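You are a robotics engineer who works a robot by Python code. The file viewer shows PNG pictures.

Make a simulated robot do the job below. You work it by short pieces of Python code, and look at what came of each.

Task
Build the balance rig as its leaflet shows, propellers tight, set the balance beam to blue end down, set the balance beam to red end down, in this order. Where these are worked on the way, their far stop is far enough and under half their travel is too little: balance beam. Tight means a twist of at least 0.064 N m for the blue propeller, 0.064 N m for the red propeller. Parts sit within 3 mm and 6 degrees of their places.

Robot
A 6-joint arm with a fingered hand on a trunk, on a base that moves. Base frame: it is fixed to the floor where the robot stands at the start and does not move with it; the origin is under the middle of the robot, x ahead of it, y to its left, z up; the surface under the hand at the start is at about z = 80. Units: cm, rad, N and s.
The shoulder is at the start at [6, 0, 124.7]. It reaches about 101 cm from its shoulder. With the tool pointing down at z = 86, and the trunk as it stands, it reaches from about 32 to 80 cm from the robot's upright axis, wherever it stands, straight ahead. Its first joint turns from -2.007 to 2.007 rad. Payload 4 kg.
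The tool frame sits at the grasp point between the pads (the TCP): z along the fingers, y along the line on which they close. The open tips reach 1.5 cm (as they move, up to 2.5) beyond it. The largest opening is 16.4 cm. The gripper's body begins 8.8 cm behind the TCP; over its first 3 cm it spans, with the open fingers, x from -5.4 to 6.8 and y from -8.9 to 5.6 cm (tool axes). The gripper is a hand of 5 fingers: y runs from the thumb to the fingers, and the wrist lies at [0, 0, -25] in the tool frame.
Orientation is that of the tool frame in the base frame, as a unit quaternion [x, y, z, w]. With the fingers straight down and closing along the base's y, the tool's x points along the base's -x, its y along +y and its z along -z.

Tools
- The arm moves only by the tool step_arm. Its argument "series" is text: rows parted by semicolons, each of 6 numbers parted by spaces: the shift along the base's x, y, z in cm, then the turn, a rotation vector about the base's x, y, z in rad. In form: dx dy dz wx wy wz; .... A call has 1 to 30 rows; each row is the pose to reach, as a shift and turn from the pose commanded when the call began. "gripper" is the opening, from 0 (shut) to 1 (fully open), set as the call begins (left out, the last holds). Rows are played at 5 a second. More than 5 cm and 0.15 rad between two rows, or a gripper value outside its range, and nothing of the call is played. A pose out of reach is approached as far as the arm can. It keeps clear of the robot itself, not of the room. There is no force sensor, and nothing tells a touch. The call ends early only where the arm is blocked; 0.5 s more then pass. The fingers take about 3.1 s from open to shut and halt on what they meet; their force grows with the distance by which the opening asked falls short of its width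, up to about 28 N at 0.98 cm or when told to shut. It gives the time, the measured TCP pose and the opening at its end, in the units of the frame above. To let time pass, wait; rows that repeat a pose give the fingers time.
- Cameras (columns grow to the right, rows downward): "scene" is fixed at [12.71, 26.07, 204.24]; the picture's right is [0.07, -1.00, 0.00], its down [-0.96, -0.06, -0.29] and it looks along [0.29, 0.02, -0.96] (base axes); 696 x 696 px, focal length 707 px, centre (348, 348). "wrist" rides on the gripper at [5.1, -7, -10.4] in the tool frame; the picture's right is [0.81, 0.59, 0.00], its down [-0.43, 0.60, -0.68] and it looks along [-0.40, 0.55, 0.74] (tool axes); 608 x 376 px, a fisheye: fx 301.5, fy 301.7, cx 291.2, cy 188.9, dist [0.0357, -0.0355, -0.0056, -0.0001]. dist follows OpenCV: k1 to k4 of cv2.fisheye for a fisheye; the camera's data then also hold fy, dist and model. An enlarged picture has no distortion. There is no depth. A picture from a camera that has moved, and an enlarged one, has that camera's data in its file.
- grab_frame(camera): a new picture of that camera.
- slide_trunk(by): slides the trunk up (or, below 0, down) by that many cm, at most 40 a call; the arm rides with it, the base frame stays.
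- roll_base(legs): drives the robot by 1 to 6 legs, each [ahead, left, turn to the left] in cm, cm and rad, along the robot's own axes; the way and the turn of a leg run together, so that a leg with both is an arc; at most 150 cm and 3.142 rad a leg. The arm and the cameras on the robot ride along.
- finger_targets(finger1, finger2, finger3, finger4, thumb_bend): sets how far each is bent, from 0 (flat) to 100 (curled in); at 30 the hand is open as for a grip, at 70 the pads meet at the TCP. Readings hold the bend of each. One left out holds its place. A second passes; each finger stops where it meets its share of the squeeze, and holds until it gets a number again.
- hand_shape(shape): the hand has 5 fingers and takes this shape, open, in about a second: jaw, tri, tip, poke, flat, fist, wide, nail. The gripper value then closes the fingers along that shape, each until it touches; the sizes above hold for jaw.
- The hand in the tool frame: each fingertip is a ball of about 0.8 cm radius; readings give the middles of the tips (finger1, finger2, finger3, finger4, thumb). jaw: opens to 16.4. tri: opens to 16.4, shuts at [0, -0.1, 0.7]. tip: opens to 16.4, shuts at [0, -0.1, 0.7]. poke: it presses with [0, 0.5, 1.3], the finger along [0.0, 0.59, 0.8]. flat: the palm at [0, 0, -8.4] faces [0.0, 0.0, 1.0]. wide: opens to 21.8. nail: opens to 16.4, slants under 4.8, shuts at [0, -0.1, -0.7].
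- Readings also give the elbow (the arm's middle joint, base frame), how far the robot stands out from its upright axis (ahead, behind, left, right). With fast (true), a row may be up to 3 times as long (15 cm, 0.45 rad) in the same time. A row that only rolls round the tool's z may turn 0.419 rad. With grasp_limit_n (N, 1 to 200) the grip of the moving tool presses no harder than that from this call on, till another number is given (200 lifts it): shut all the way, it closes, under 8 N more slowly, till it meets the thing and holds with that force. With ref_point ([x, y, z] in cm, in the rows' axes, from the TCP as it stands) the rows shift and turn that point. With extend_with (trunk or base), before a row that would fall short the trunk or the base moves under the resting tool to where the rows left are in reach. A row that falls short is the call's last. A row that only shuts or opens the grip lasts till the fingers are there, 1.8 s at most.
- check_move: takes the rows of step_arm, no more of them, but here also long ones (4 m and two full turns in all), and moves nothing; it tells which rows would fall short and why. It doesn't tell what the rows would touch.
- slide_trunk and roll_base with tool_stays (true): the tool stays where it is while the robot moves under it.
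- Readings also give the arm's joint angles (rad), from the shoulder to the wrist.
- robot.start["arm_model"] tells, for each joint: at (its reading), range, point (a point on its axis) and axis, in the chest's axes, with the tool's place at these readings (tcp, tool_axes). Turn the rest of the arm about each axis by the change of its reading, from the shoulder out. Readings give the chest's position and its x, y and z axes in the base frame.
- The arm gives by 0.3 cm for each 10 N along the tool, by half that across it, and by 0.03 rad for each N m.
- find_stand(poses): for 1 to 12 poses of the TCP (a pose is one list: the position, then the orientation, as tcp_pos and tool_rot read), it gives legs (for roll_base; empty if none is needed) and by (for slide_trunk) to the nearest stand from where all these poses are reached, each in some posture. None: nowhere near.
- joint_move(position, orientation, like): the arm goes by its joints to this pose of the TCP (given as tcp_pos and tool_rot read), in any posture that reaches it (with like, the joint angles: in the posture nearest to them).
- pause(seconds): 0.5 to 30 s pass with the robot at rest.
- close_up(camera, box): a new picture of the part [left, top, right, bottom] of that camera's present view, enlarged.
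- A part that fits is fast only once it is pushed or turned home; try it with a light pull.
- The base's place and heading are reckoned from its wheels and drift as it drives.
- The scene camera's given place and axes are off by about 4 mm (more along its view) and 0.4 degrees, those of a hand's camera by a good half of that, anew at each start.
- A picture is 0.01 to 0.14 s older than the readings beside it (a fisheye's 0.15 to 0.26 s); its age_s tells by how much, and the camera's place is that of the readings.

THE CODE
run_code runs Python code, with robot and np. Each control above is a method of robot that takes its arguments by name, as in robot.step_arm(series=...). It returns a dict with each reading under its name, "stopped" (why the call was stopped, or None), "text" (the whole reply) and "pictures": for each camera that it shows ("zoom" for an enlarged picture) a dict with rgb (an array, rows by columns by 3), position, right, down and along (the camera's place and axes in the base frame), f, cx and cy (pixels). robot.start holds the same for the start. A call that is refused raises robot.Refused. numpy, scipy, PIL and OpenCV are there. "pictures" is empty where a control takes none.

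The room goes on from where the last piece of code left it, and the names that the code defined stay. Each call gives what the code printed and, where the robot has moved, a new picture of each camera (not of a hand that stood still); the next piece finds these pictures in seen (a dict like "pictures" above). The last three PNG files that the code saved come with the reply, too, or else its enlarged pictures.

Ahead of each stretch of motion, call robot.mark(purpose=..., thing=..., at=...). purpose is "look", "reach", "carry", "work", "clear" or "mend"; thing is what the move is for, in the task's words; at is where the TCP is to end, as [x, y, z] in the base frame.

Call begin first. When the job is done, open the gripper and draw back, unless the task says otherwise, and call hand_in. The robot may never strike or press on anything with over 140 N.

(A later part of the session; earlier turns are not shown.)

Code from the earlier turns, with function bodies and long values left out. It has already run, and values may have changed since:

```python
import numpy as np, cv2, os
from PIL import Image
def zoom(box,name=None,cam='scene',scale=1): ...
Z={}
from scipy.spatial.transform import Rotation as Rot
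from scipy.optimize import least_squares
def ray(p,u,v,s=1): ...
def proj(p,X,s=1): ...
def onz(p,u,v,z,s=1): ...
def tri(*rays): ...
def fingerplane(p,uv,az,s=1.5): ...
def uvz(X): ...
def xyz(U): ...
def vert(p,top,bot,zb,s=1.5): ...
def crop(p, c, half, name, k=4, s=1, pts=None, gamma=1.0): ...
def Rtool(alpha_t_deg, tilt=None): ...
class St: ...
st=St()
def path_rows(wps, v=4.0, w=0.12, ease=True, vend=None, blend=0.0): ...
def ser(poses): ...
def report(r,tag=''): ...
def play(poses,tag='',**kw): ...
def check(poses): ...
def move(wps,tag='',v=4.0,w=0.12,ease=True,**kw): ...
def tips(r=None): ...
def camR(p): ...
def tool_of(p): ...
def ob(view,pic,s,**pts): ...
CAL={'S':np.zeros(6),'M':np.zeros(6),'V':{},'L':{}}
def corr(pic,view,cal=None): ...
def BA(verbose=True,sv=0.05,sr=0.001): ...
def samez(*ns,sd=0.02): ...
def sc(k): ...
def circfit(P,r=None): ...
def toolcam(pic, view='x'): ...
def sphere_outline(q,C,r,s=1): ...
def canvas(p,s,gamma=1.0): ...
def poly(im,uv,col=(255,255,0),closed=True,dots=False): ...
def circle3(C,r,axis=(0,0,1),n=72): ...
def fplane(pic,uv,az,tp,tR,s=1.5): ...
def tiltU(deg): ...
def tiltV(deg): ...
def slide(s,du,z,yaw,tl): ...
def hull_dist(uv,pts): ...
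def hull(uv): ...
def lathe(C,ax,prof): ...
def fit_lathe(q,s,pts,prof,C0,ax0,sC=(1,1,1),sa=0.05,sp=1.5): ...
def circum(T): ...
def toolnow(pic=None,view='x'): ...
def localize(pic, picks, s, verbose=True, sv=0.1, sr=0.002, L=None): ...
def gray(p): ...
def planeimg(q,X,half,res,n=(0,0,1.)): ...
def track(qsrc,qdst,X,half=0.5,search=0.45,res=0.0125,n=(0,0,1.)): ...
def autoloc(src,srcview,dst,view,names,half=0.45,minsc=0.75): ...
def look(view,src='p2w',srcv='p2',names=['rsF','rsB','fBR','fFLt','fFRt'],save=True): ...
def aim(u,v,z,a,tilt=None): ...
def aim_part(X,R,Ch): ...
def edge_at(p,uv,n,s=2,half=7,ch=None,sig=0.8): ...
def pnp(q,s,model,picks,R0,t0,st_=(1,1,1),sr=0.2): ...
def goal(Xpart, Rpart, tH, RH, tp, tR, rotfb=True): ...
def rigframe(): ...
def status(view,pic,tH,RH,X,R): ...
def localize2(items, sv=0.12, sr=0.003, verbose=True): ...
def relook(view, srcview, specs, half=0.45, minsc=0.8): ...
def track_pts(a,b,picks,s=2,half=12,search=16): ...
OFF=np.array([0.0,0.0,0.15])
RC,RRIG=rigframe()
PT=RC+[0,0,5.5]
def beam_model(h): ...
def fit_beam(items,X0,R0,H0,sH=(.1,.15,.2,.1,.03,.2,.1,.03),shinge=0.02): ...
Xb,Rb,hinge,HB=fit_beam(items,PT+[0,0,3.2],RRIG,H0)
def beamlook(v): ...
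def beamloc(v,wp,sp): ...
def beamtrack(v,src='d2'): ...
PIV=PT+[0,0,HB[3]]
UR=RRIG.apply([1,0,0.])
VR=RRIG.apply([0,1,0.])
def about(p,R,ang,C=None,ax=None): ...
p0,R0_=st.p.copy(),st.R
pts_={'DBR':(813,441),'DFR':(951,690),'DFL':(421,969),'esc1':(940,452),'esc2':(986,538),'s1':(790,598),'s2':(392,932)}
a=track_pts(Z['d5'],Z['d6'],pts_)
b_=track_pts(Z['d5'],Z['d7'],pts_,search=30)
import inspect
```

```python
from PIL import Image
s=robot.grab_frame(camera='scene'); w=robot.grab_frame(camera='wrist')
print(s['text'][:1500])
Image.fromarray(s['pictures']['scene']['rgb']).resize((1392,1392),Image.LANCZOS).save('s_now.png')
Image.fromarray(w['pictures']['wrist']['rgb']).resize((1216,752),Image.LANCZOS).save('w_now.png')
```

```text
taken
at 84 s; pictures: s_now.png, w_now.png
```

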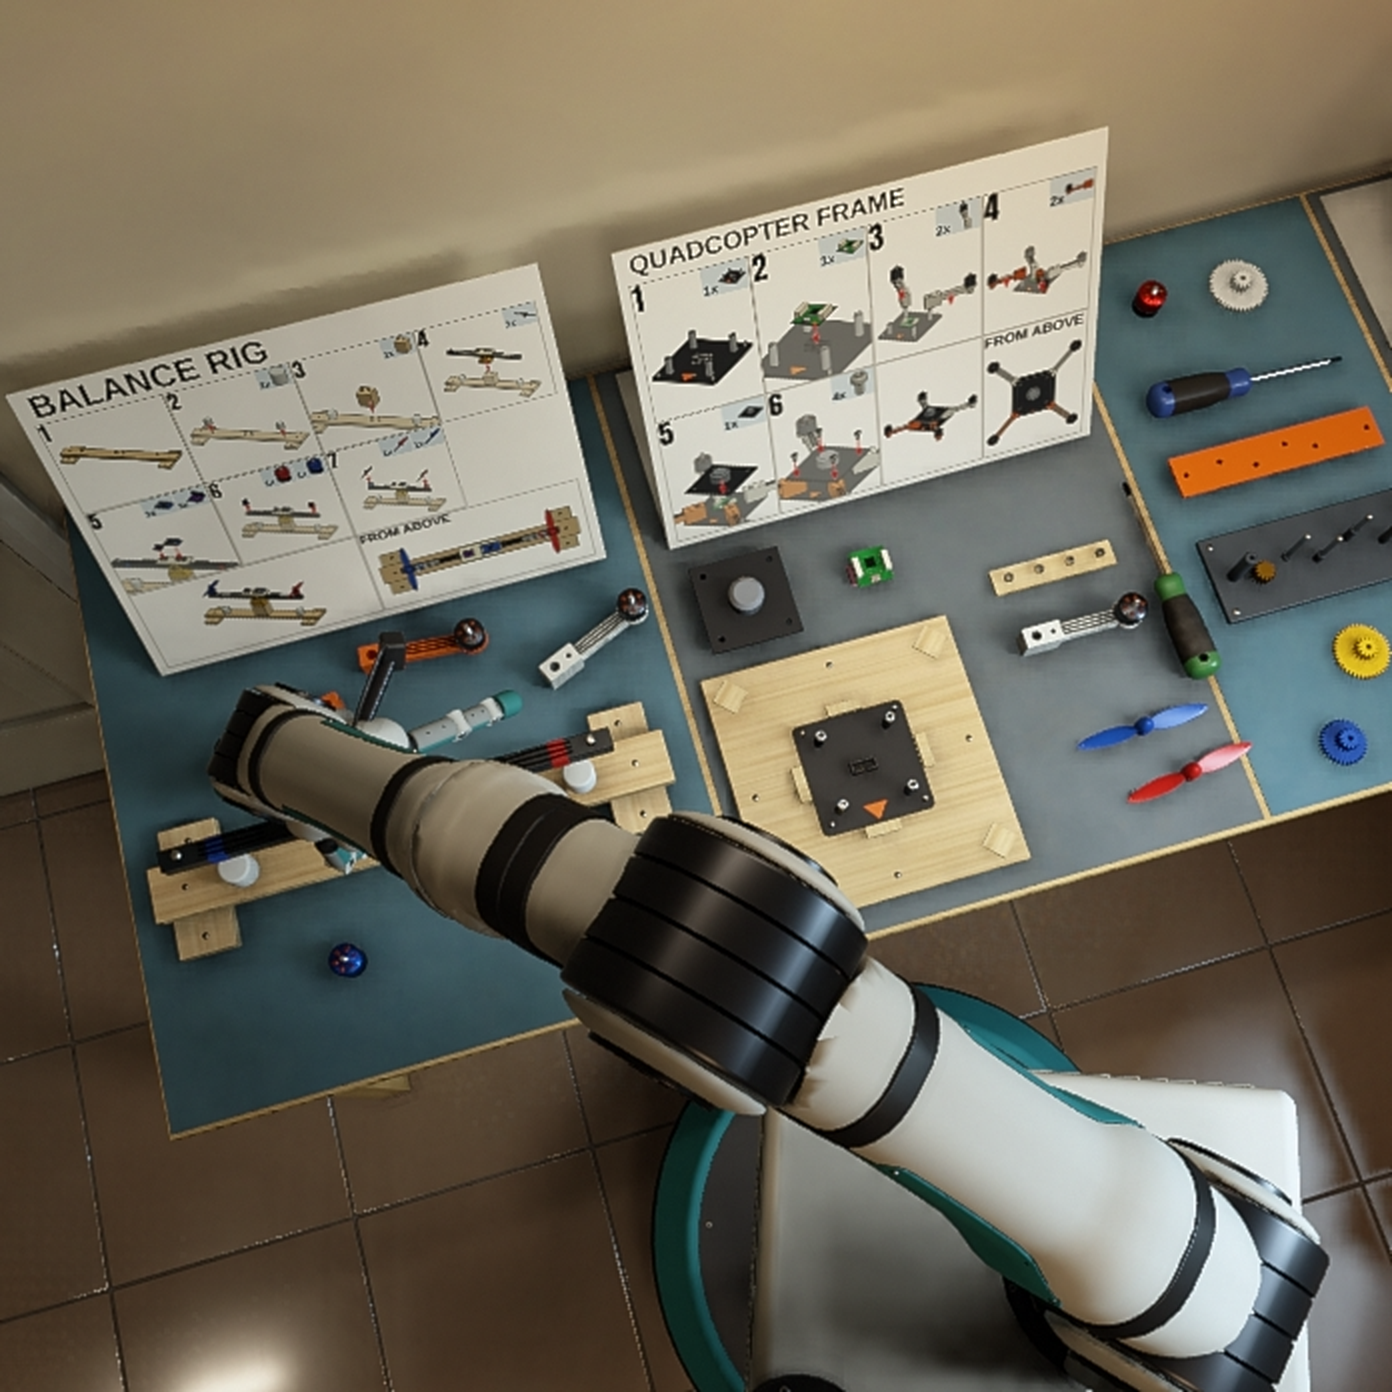

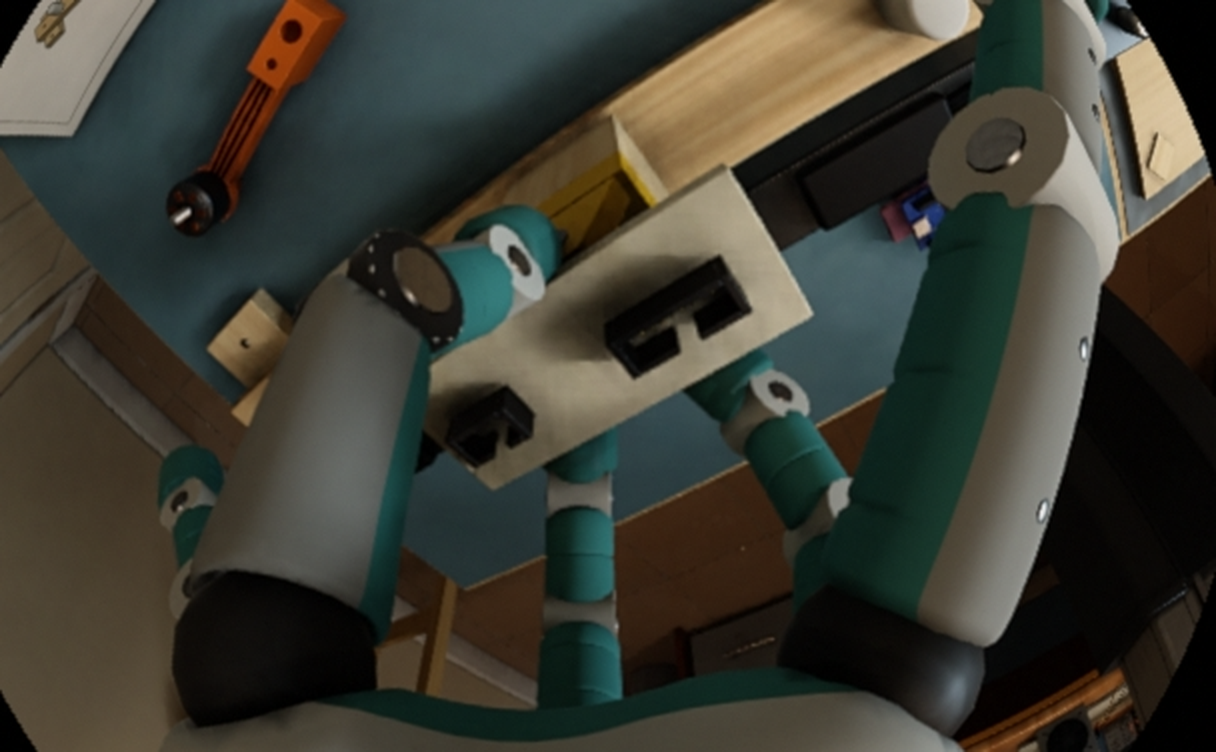

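```python
Z['sockL']=zoom([285,105,395,215],'sockL.png',cam='wrist')
Z['sockS']=zoom([195,160,295,260],'sockS.png',cam='wrist')
Z['leaf5']=zoom([40,215,160,335],'leaf5.png')
```

```text
at 84 s; pictures: sockL.png, sockS.png, leaf5.png
```

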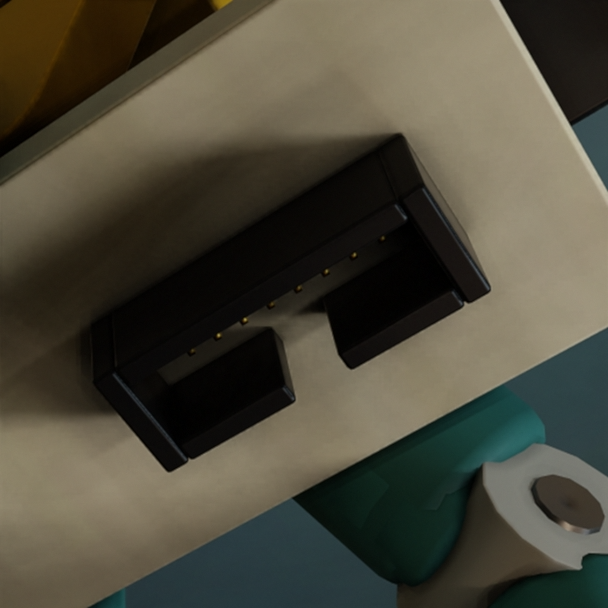

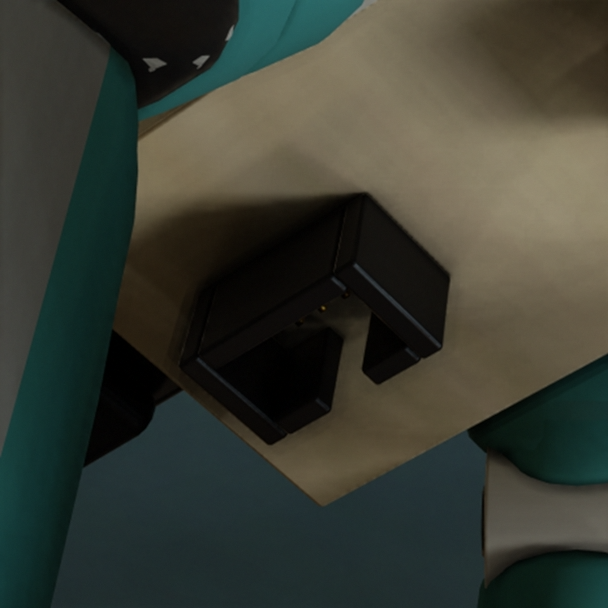

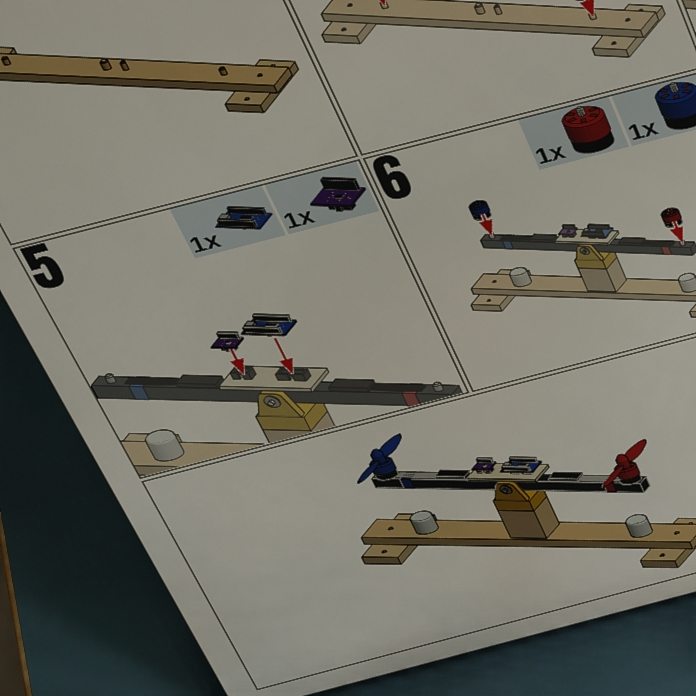

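```python
Image.fromarray(canvas(Z['c1b'],2,0.7)).save('a.png')
Image.fromarray(canvas(Z['boards'],1.8,0.7)).save('b.png')
Z['leafA']=zoom([205,255,275,300]); Image.fromarray(canvas(Z['leafA'],1.8,0.6)).save('c.png')
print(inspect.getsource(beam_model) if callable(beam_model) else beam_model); print(HB)
print(uvz(PIV),uvz(RC),uvz(PT),uvz(UR),uvz(VR))
```

```text
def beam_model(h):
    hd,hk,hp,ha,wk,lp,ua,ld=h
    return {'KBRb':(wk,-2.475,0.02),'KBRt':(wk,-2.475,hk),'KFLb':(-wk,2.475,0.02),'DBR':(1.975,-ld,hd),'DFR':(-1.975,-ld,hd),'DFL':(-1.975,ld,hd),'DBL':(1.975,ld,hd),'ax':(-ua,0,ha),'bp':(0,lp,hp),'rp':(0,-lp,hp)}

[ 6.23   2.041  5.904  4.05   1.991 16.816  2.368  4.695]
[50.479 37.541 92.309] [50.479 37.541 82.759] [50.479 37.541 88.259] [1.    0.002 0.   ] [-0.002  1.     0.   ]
at 84 s; pictures: a.png, b.png, c.png
```

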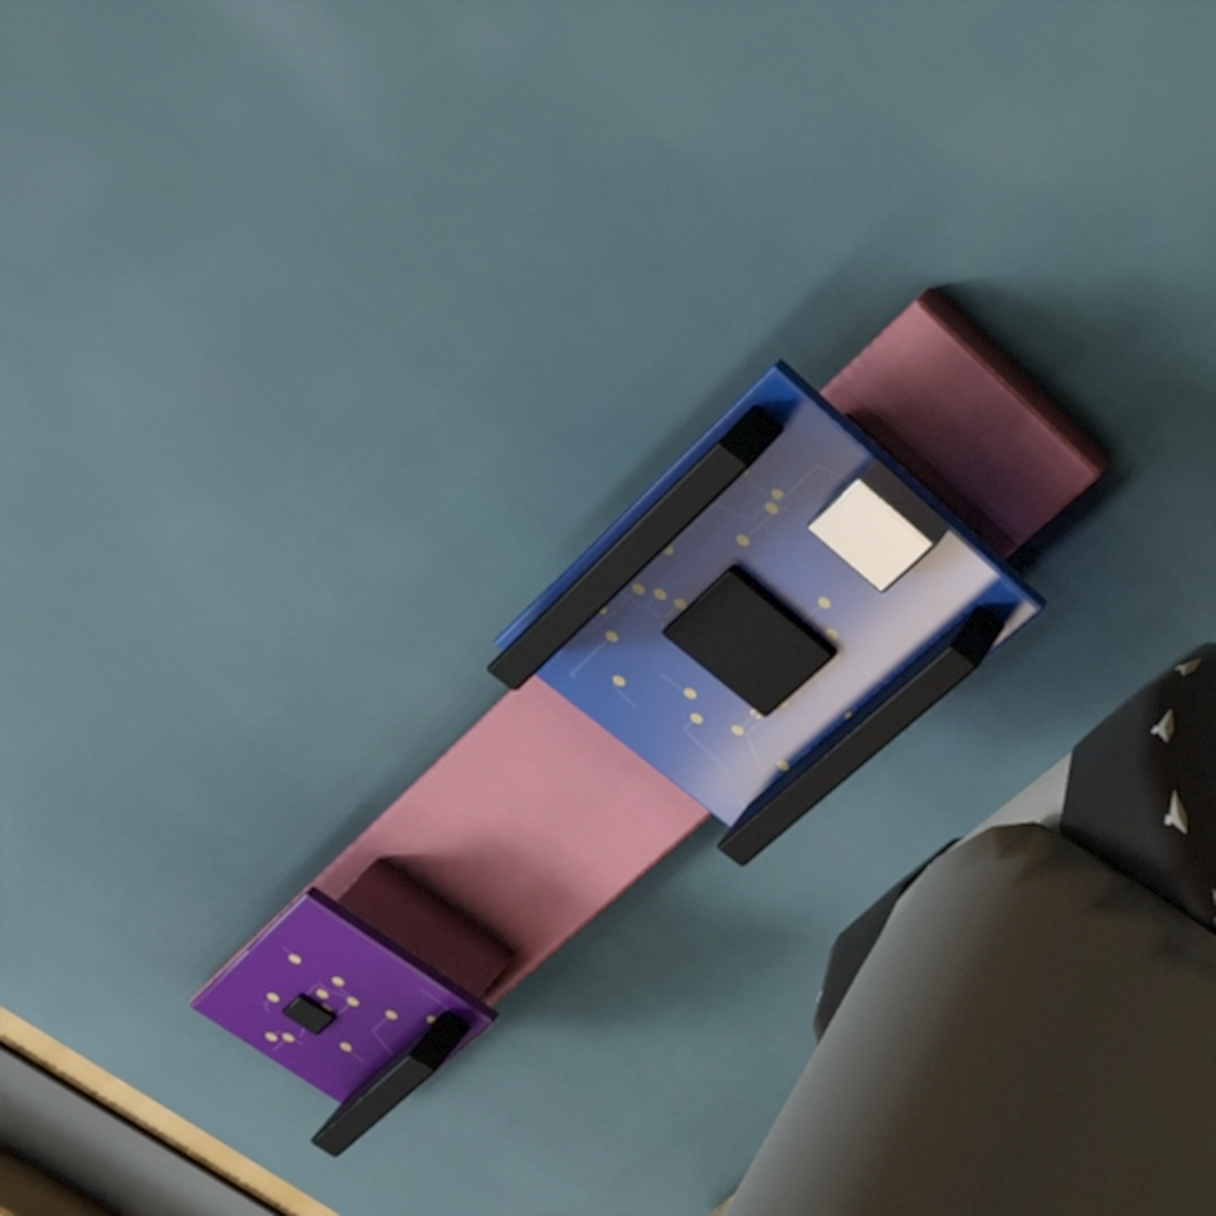

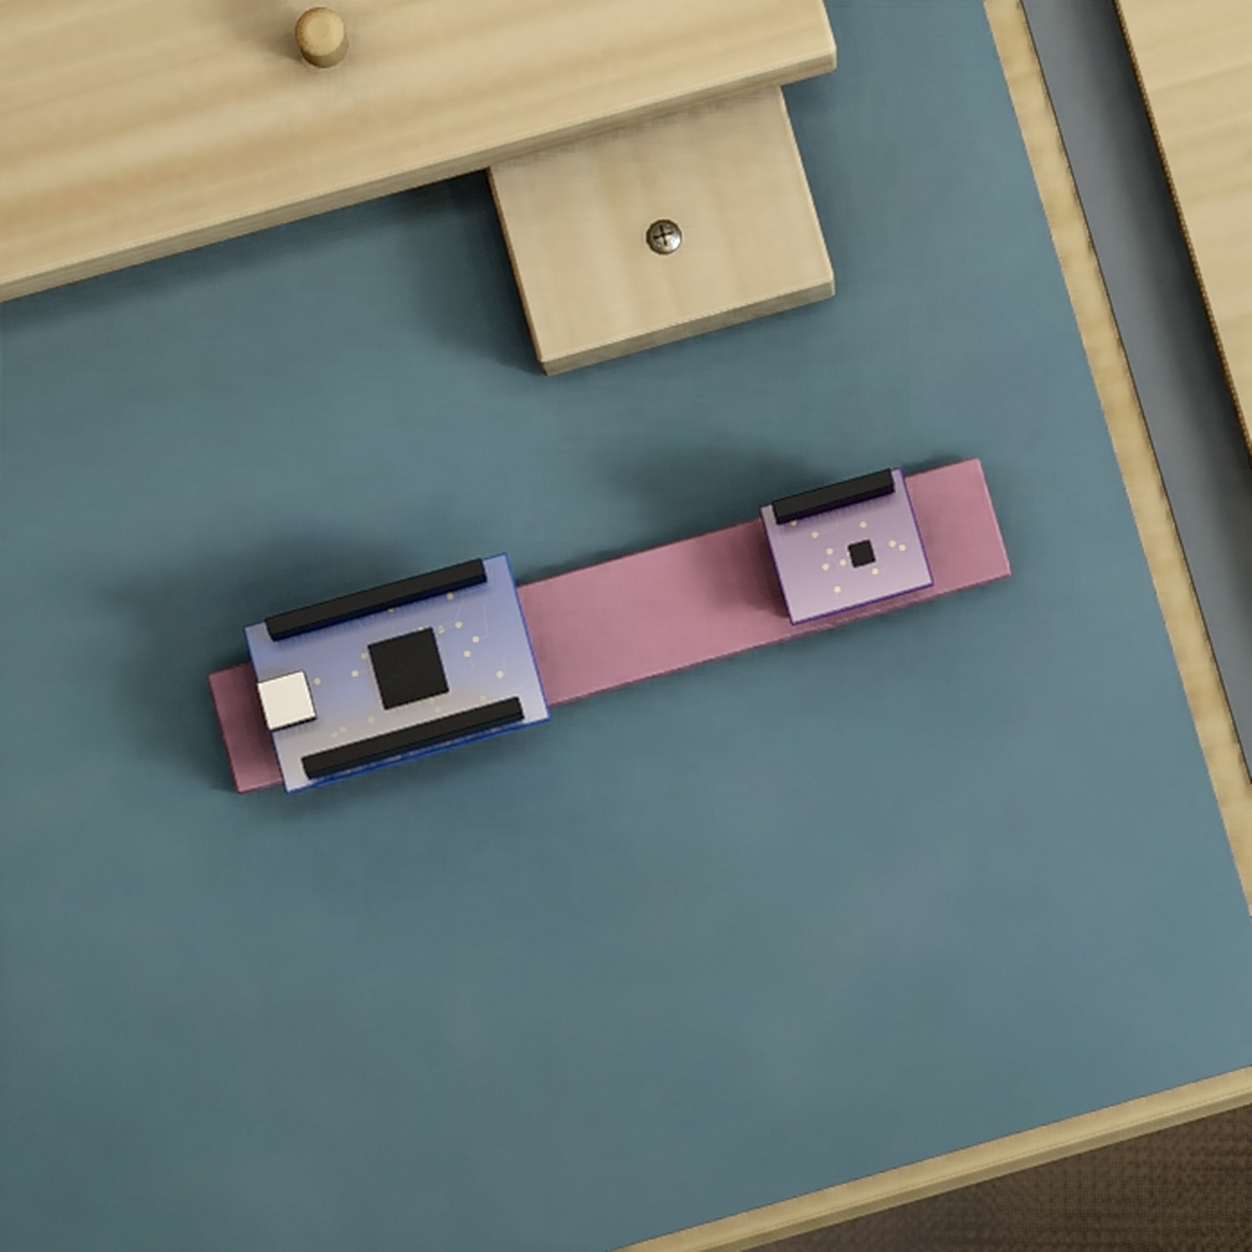

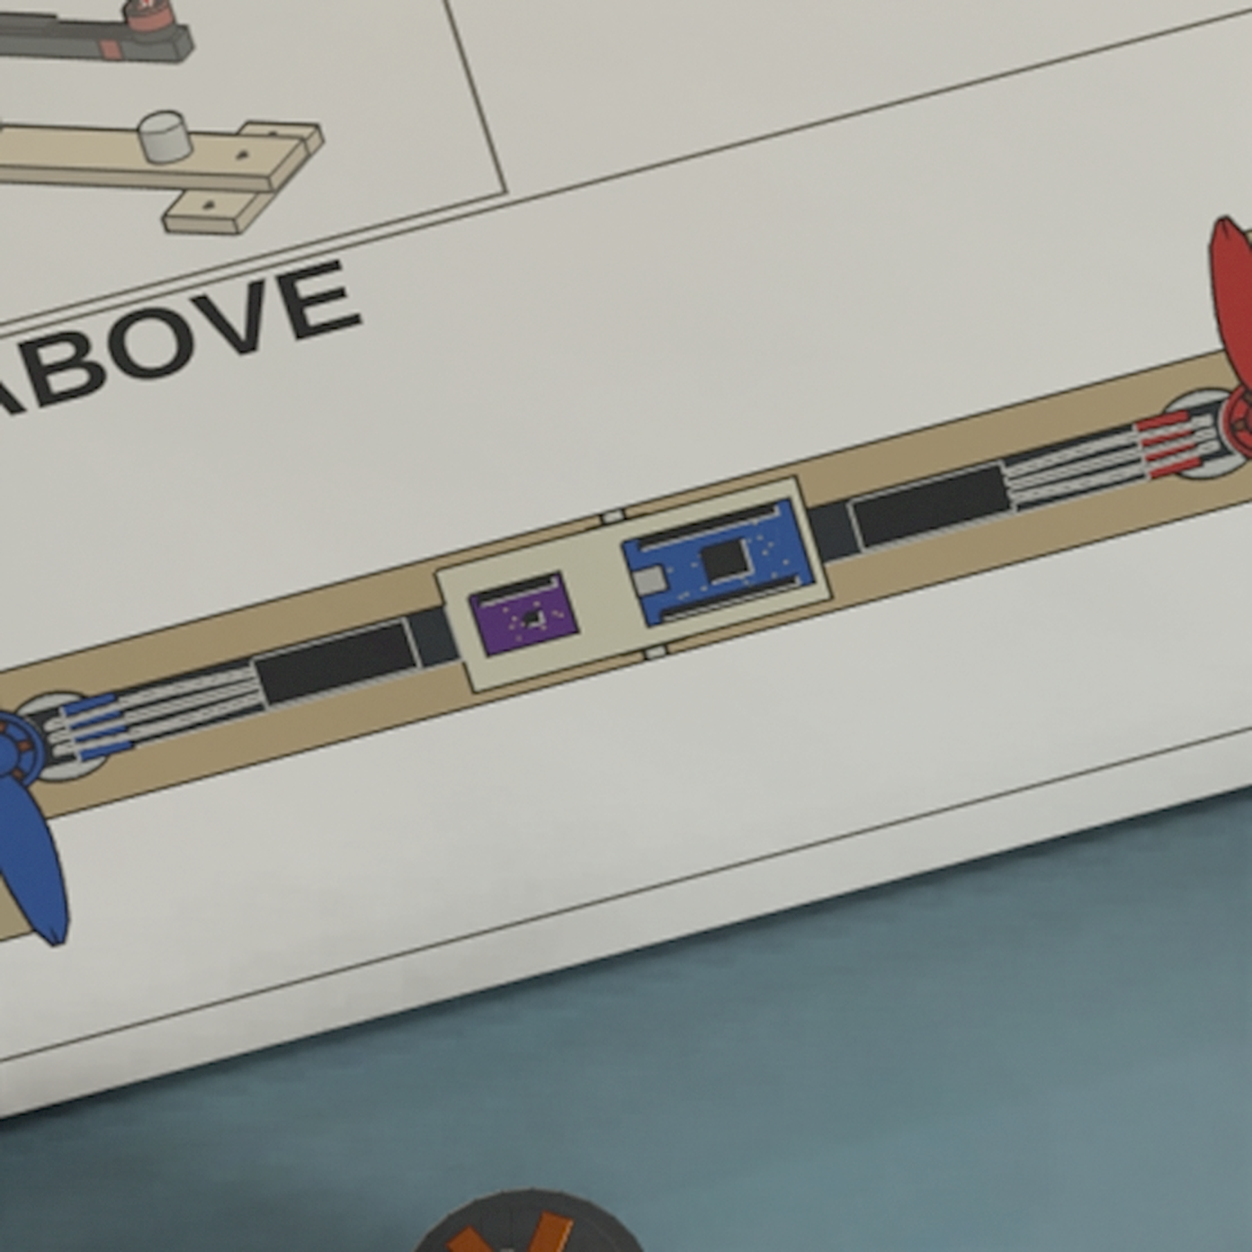

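```python
Z['deck']=zoom([205,60,415,270],cam='wrist')
Image.fromarray(canvas(Z['deck'],2,0.6)).save('a.png')
Image.fromarray(canvas(Z['sockL'],2,0.45)).save('b.png')
Image.fromarray(canvas(Z['sockS'],2,0.45)).save('c.png')
```

```text
at 84 s; pictures: a.png, b.png, c.png
```

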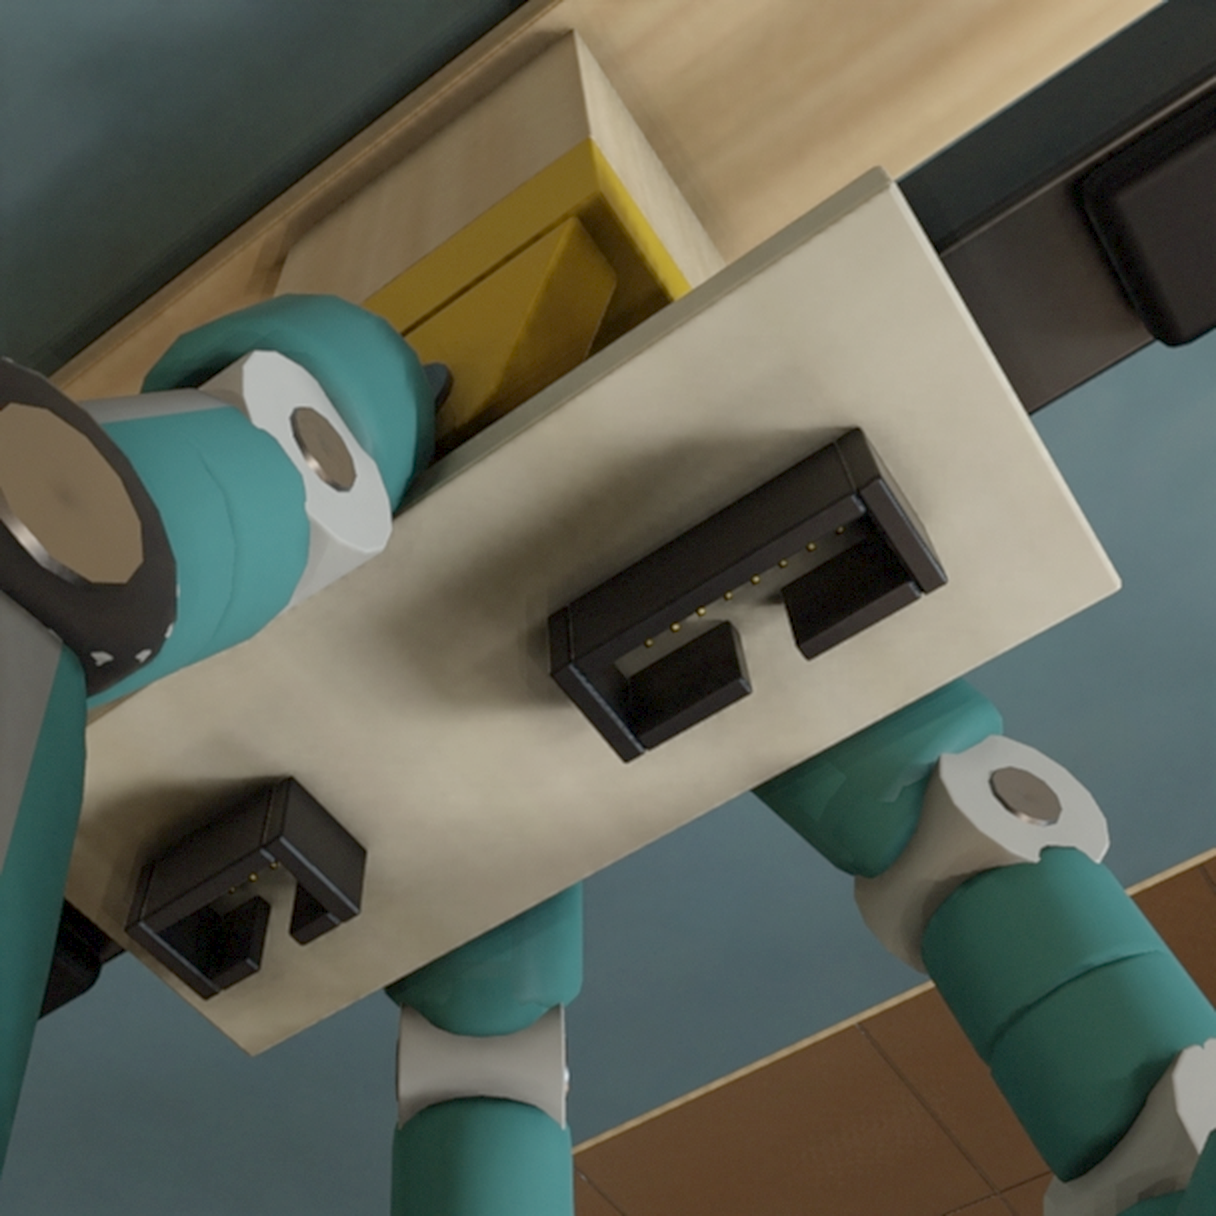

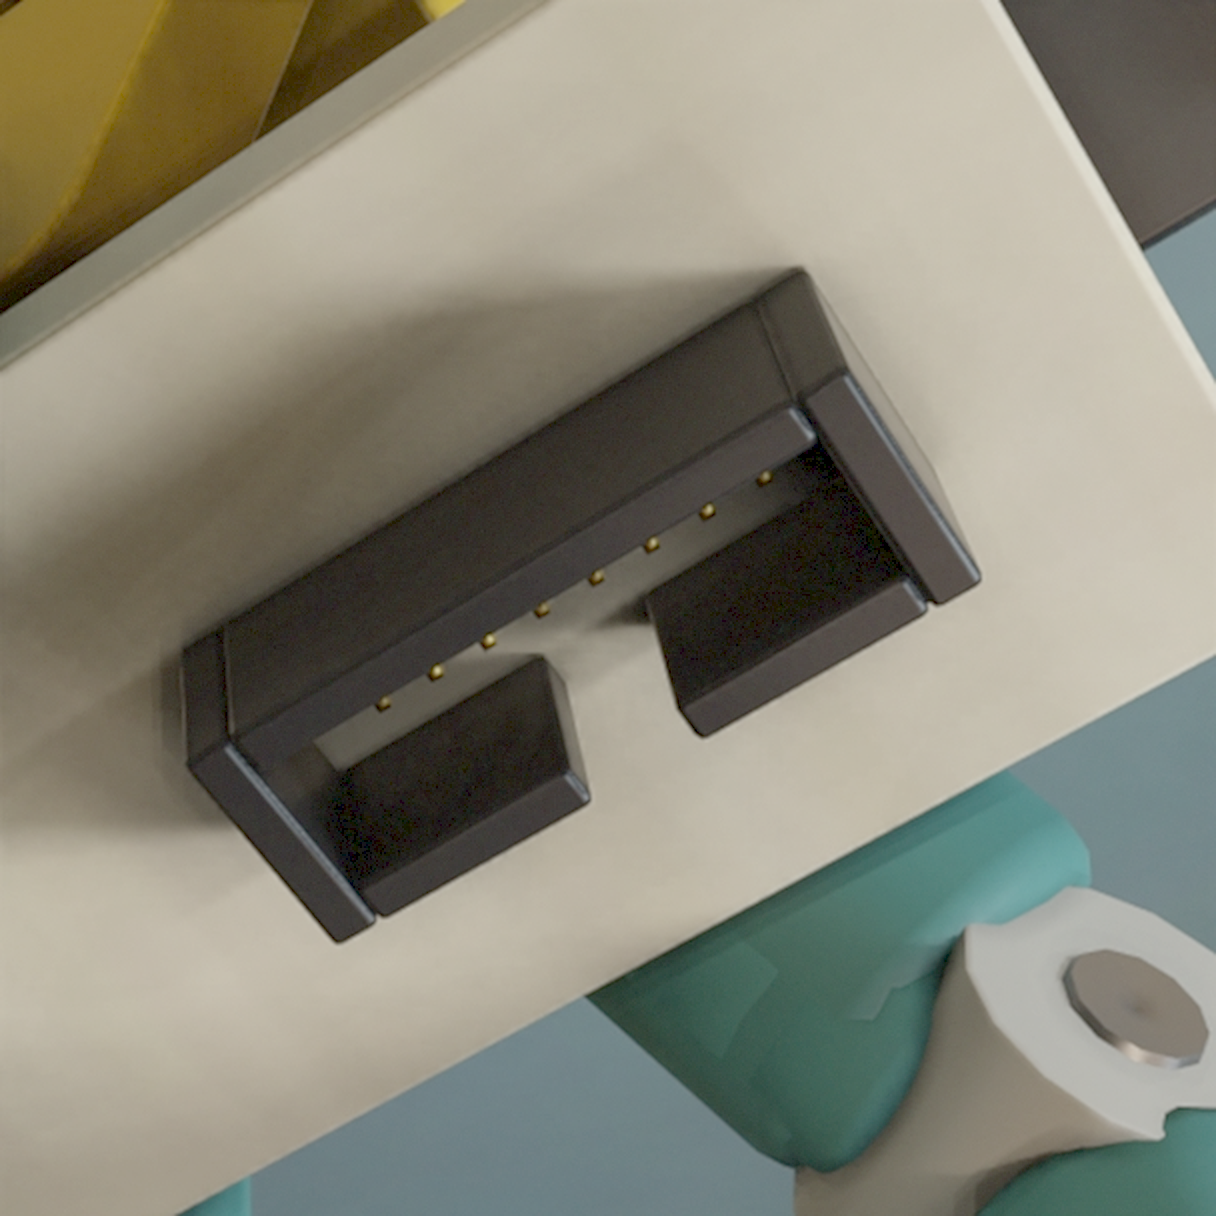

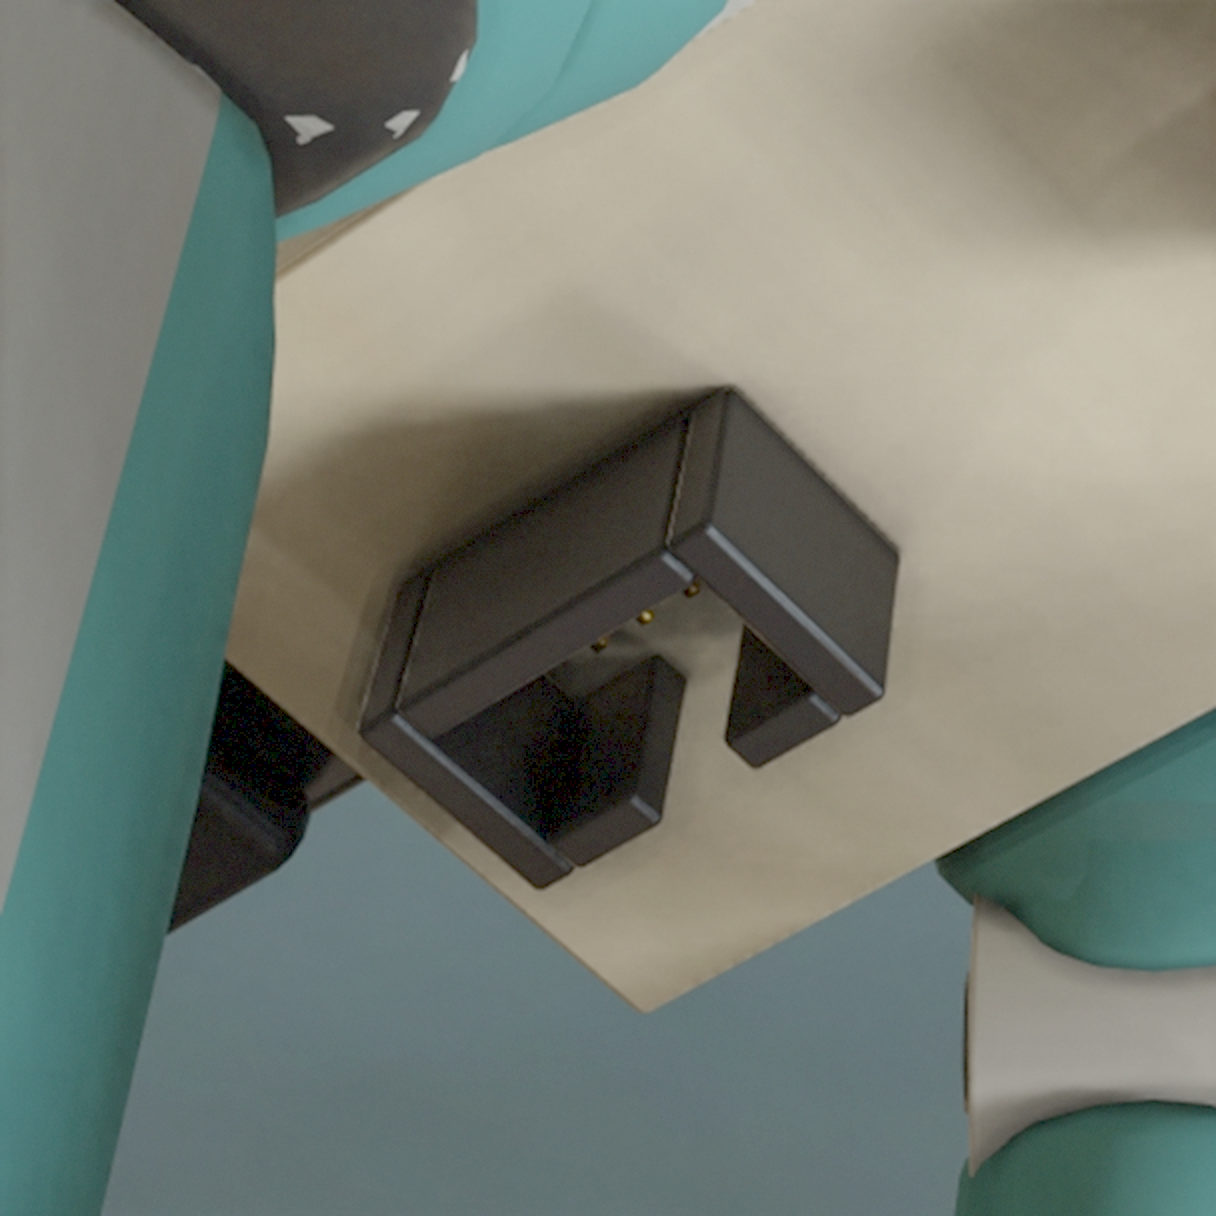

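```python
def deck_model(x):
    vL,lL,vS,lS,w,h,t,nw,nL,nS=x
    M={'DBR':(2,-4.7,0),'DFR':(-2,-4.7,0),'DFL':(-2,4.7,0),'DBL':(2,4.7,0)}
    for n,vc,l,nn in(('L',vL,lL,nL),('S',vS,lS,nS)):
        for a,sa in(('B',1),('F',-1)):
            for b,sb in(('L',1),('R',-1)):
                M[n+a+b]=(sa*w,vc+sb*l,h); M[n+a+b+'b']=(sa*w,vc+sb*l,0); M[n+a+b+'s']=(sa*w,vc+sb*(l-t),h)
        M[n+'nL']=(-w,vc+nn+nw,h); M[n+'nR']=(-w,vc+nn-nw,h)
    return M
PK=[('deck',{'DBR':(893,181),'DFR':(1121,586),'DFL':(251,1055)}),
    ('sockL',{'LBR':(849,372),'LFR':(983,581),'LFL':(337,944),'LBL':(186,766),'LBRb':(804,266),'LBLb':(181,649),'LnL':(592,803),'LnR':(703,738),'LBRs':(801,400),'LBLs':(228,741),'LFLs':(379,919),'LFRs':(933,608)}),
    ('sockS',{'SBR':(710,525),'SFR':(886,696),'SFL':(540,890),'SBL':(359,734),'SBRb':(731,386),'SFRb':(901,552),'SBLb':(400,585),'SnL':(662,821),'SnR':(756,770),'DFL':(645,1015),'SBRs':(668,548),'SBLs':(396,712)})]
def f(x):
    M=deck_model(x[6:]); R=Rot.from_rotvec(x[3:6])*RRIG; t=PIV+[0,0,2.18]+x[:3]; out=[]
    for k,pk in PK:
        q=corr(Z[k],'none'); out.append((proj(q,R.apply(np.array([M[n] for n in pk]))+t,2)-np.array(list(pk.values()))).ravel()/(1.0 if k=='deck' else 2.0))
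    return np.concatenate(out)
r=least_squares(f,np.r_[np.zeros(6),-1.75,1.4,2.9,.8,.55,.7,.18,.25,0,0])
print(uvz(r.x[:3]),uvz(r.x[3:6]),r.x[6:].round(3),np.abs(r.fun).max(),np.sqrt((r.fun**2).mean()))
print(np.sqrt(np.diag(np.linalg.inv(r.jac.T@r.jac))).round(3))
SK=r.x[6:].copy(); DM=deck_model(SK)
```

```text
[0.088 0.091 0.022] [-0.008 -0.015  0.   ] [-2.196  1.446  2.918  0.909  0.536  0.896  0.2    0.249  0.     0.006] 1.5378149738883167 0.6798436363161827
[0.011 0.006 0.021 0.002 0.004 0.001 0.008 0.004 0.01  0.004 0.002 0.009 0.004 0.004 0.006 0.008]
at 84 s; pictures: none, as the robot has not moved
```

```python
for tag,p,R,r in st.log:
    if 'fingertips' in r and tag:
        T=np.array(r['fingertips']); print(tag,r['opening'],np.hypot(T[:,0],T[:,1]).round(1),T[:,2])
ps=[about(st.p,st.R,a) for a in np.linspace(0,-0.355,8)[1:]]
print(check(ps))
print(st.last['text'])
```

```text
shape 16.41 [11.8  9.   9.  11.7  9.1] [-0.88  0.7   0.72 -0.79  0.62]
hover stop2 4.61 [11.8  3.   3.  11.9  3. ] [-1.12 -0.7  -0.75 -1.04 -0.8 ]
down stop2 4.61 [11.8  3.   3.  11.9  3.1] [-1.12 -0.7  -0.72 -1.04 -0.76]
sink 4.64 [11.8  3.   3.  11.9  3.1] [-1.12 -0.7  -0.79 -1.04 -0.76]
close 2.37 [11.6  1.7  1.7 11.5  2.1] [-0.86 -0.76 -0.88 -0.73 -0.75]
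slide a 2.27 [9.4 1.7 1.6 9.3 2.1] [ 0.52 -0.76 -0.8   0.51 -0.75]
spread 9.72 [11.6  1.7  1.6 11.7  2.1] [-1.06 -0.76 -0.8  -1.03 -0.75]
slide b 9.77 [11.8  1.8  1.6 11.7  2.1] [-1.   -0.81 -0.8  -1.03 -0.75]
hover pegR 9.77 [11.8  1.8  1.6 11.7  2.1] [-1.   -0.81 -0.8  -1.03 -0.75]
over peg 9.77 [11.8  1.8  1.6 11.7  2.1] [-1.   -0.81 -0.8  -1.03 -0.75]
engage 9.77 [11.8  1.8  1.6 11.7  2.1] [-1.   -0.88 -0.91 -1.03 -1.  ]
realign 9.76 [11.8  1.8  1.6 11.7  2. ] [-1.   -0.8  -0.84 -1.03 -0.92]
engage 9.76 [11.8  1.8  1.6 11.7  2. ] [-1.   -0.8  -0.84 -1.03 -0.92]
press 9.75 [11.8  1.7  1.7 11.7  2.1] [-1.   -0.8  -0.92 -1.03 -1.01]
pull 9.76 [11.8  1.7  1.6 11.7  2.1] [-1.   -0.82 -0.71 -1.03 -0.92]
open 4.23 [11.8  3.   3.  11.5  3. ] [-1.   -0.71 -0.77 -0.85 -0.72]
to stop1 4.26 [11.9  3.   3.  11.8  3. ] [-1.13 -0.71 -0.77 -1.04 -0.72]
close 2.42 [11.7  2.   1.8 11.6  2. ] [-0.98 -0.85 -0.85 -0.82 -0.84]
spread 9.89 [11.8  1.9  1.8 12.   1.9] [-1.12 -0.84 -0.85 -1.13 -0.83]
hover pegL 9.85 [11.8  1.9  1.8 12.   1.9] [-1.12 -0.84 -0.85 -1.21 -0.83]
over peg 9.85 [11.8  1.9  1.8 12.   1.9] [-1.12 -0.84 -0.85 -1.21 -0.83]
engage 9.85 [11.8  1.9  1.8 12.   2. ] [-1.12 -0.84 -0.88 -1.21 -0.88]
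slide in 9.85 [11.8  1.9  1.7 12.   2. ] [-1.12 -0.84 -0.73 -1.21 -0.79]
slide in 9.85 [11.8  1.9  1.7 12.   2. ] [-1.12 -0.84 -0.73 -1.21 -0.79]
press 9.75 [11.6  1.9  1.8 12.1  1.9] [-1.11 -0.89 -0.88 -1.32 -0.86]
pull 9.85 [11.8  1.9  1.7 12.3  1.9] [-1.09 -0.75 -0.8  -1.51 -0.82]
pull 9.86 [11.8  2.   1.7 12.3  1.9] [-1.09 -0.63 -0.8  -1.51 -0.82]
open 4.51 [11.9  2.9  2.9 11.8  2.9] [-1.06 -0.8  -0.69 -0.91 -0.82]
hover post 4.15 [11.8  2.9  2.9 11.7  2.9] [-0.96 -0.8  -0.69 -0.99 -0.82]
down post 6.62 [11.8  4.1  4.1 11.7  4.2] [-0.96  0.28  0.3  -0.99  0.31]
close 10.61 [12.3  3.2  3.2 11.9  2.5] [-1.48  0.87  0.79 -1.24  1.21]
to pegs 10.64 [12.3  3.4  3.4 11.8  2.3] [-1.48  0.95  1.01 -1.06  1.15]
over pegs 10.64 [12.3  3.4  3.4 11.8  2.3] [-1.48  0.95  1.01 -1.06  1.15]
engage 10.64 [12.3  3.3  3.4 11.8  2.3] [-1.48  0.84  1.01 -1.06  1.15]
slide in 10.64 [12.3  3.3  3.2 11.8  2.3] [-1.48  0.84  0.98 -1.06  1.15]
press 10.64 [12.3  3.3  3.2 11.8  2.2] [-1.48  0.89  0.98 -1.06  1.26]
pull 10.65 [12.3  3.4  3.3 11.8  2.2] [-1.48  0.98  1.11 -1.06  1.26]
unload 10.65 [12.3  3.4  3.3 11.8  2.2] [-1.48  0.98  1.11 -1.06  1.26]
open 10.44 [12.3  4.3  4.3 11.8  4.4] [-1.48  0.64  0.63 -1.06  0.69]
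hover beam 10.43 [12.3  4.3  4.3 11.8  4.4] [-1.48  0.67  0.63 -1.06  0.73]
down beam 10.43 [12.3  4.3  4.3 11.8  4.4] [-1.48  0.67  0.63 -1.06  0.73]
sink 10.43 [12.3  4.3  4.3 11.8  4.4] [-1.48  0.67  0.63 -1.06  0.73]
close 10.62 [12.3  3.1  3.  11.8  2.1] [-1.48  0.78  0.84 -1.06  1.1 ]
carry beam 10.63 [12.3  3.1  3.  11.8  2.1] [-1.48  0.78  0.84 -1.06  1.1 ]
over post 10.63 [12.3  3.1  3.  11.8  2.1] [-1.48  0.78  0.84 -1.06  1.1 ]
engage 10.63 [12.3  3.1  3.  11.8  2.1] [-1.48  0.78  0.84 -1.06  1.1 ]
slide 10.63 [12.3  3.1  3.  11.8  2.1] [-1.48  0.78  0.79 -1.06  1.1 ]
press 10.63 [12.3  3.2  2.9 11.8  2. ] [-1.48  0.82  0.7  -1.06  1.06]
pull 10.63 [12.3  3.1  3.  11.8  2. ] [-1.48  0.69  0.79 -1.06  1.11]
unload 10.63 [12.3  3.1  3.  11.8  2. ] [-1.48  0.69  0.79 -1.06  1.11]
rock 10.63 [12.3  3.1  2.8 11.8  2. ] [-1.48  0.69  0.83 -1.06  1.11]
every row is in reach
fingertips at the last pose, as now bent (base frame): [[41.6, 45.1, 100.8], [33.3, 50.5, 94.0], [32.4, 53.5, 92.6], [34.5, 64.6, 90.9], [37.0, 53.6, 93.4]]
time: 83.7
tcp_pos: [35.11, 52.63, 94.46]
tool_rot: [0.816, -0.575, 0.059, -0.022]
opening: 10.63
shape: fingers
bend: [0.0, 58.0, 60.0, 0.0, 70.0]
fingertips: [[11.74, -3.83, -1.48], [1.78, 2.54, 0.69], [-1.72, 2.27, 0.83], [-11.18, -3.62, -1.06], [-0.05, -2.04, 1.11]]
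joint angles: [-1.117, 0.812, 0.0, 1.571, -0.185, 0.738, -2.234]
elbow: [18.82, 25.48, 145.88]
joints allow a turn about the tool's z of: [5.236, -0.698]
trunk travel left (down, up): [-77.5, 21.5]
robot x, y, heading: [-0.07, 0.05, 0.0]
stands out: [44.8, 30.8, 65.5, 30.8]
chest position: [0.12, 0.41, 124.65]
chest axes: [[1.0, -0.0002, -0.0014], [0.0001, 1.0, -0.0032], [0.0014, 0.0032, 1.0]]
at 84 s; pictures: scene, wrist
```

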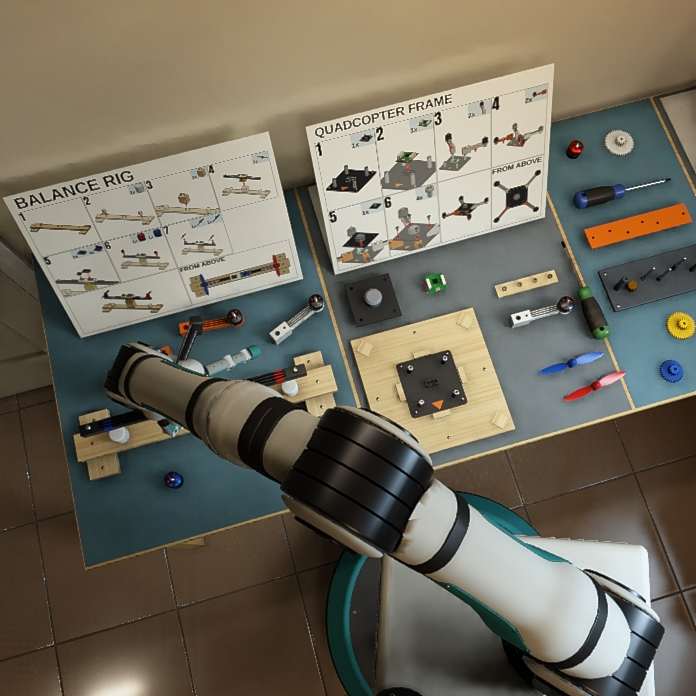

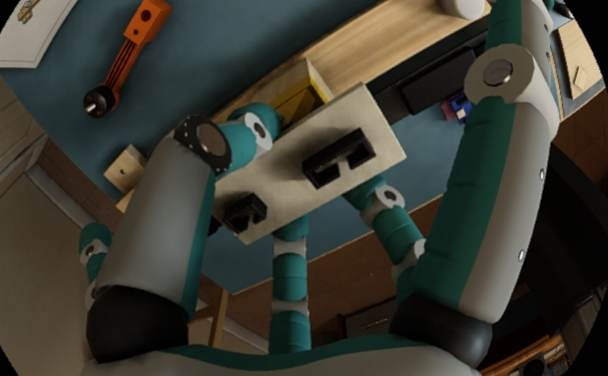

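```python
def beamR(th): return Rot.from_rotvec(UR*th)*RRIG      # th<0: blue end down
def onbeam(P,th): return PIV+beamR(th).apply(np.array(P,float))   # P in beam frame, origin at the pivot
ZD=2.18
for k,box in(('eL',[65,400,135,470]),('eR',[265,345,335,415])):
    Z[k]=zoom(box); q=sc(k); im=canvas(Z[k],1.5,0.6)
    for th,col in((0,(255,255,0)),(-0.04,(0,255,0))):
        for s in(1,-1): poly(im,proj(q,circle3(onbeam([0,s*16.816,1.854],th),0.3),1.5),col)
    for n in('lsM','rsM','lsB','lsF','rsB','rsF'): poly(im,proj(q,CAL['L'][n],1.5),(255,0,0),dots=True)
    Image.fromarray(im).save(k+'.png')
```

```text
at 84 s; pictures: eL.png, eR.png
```

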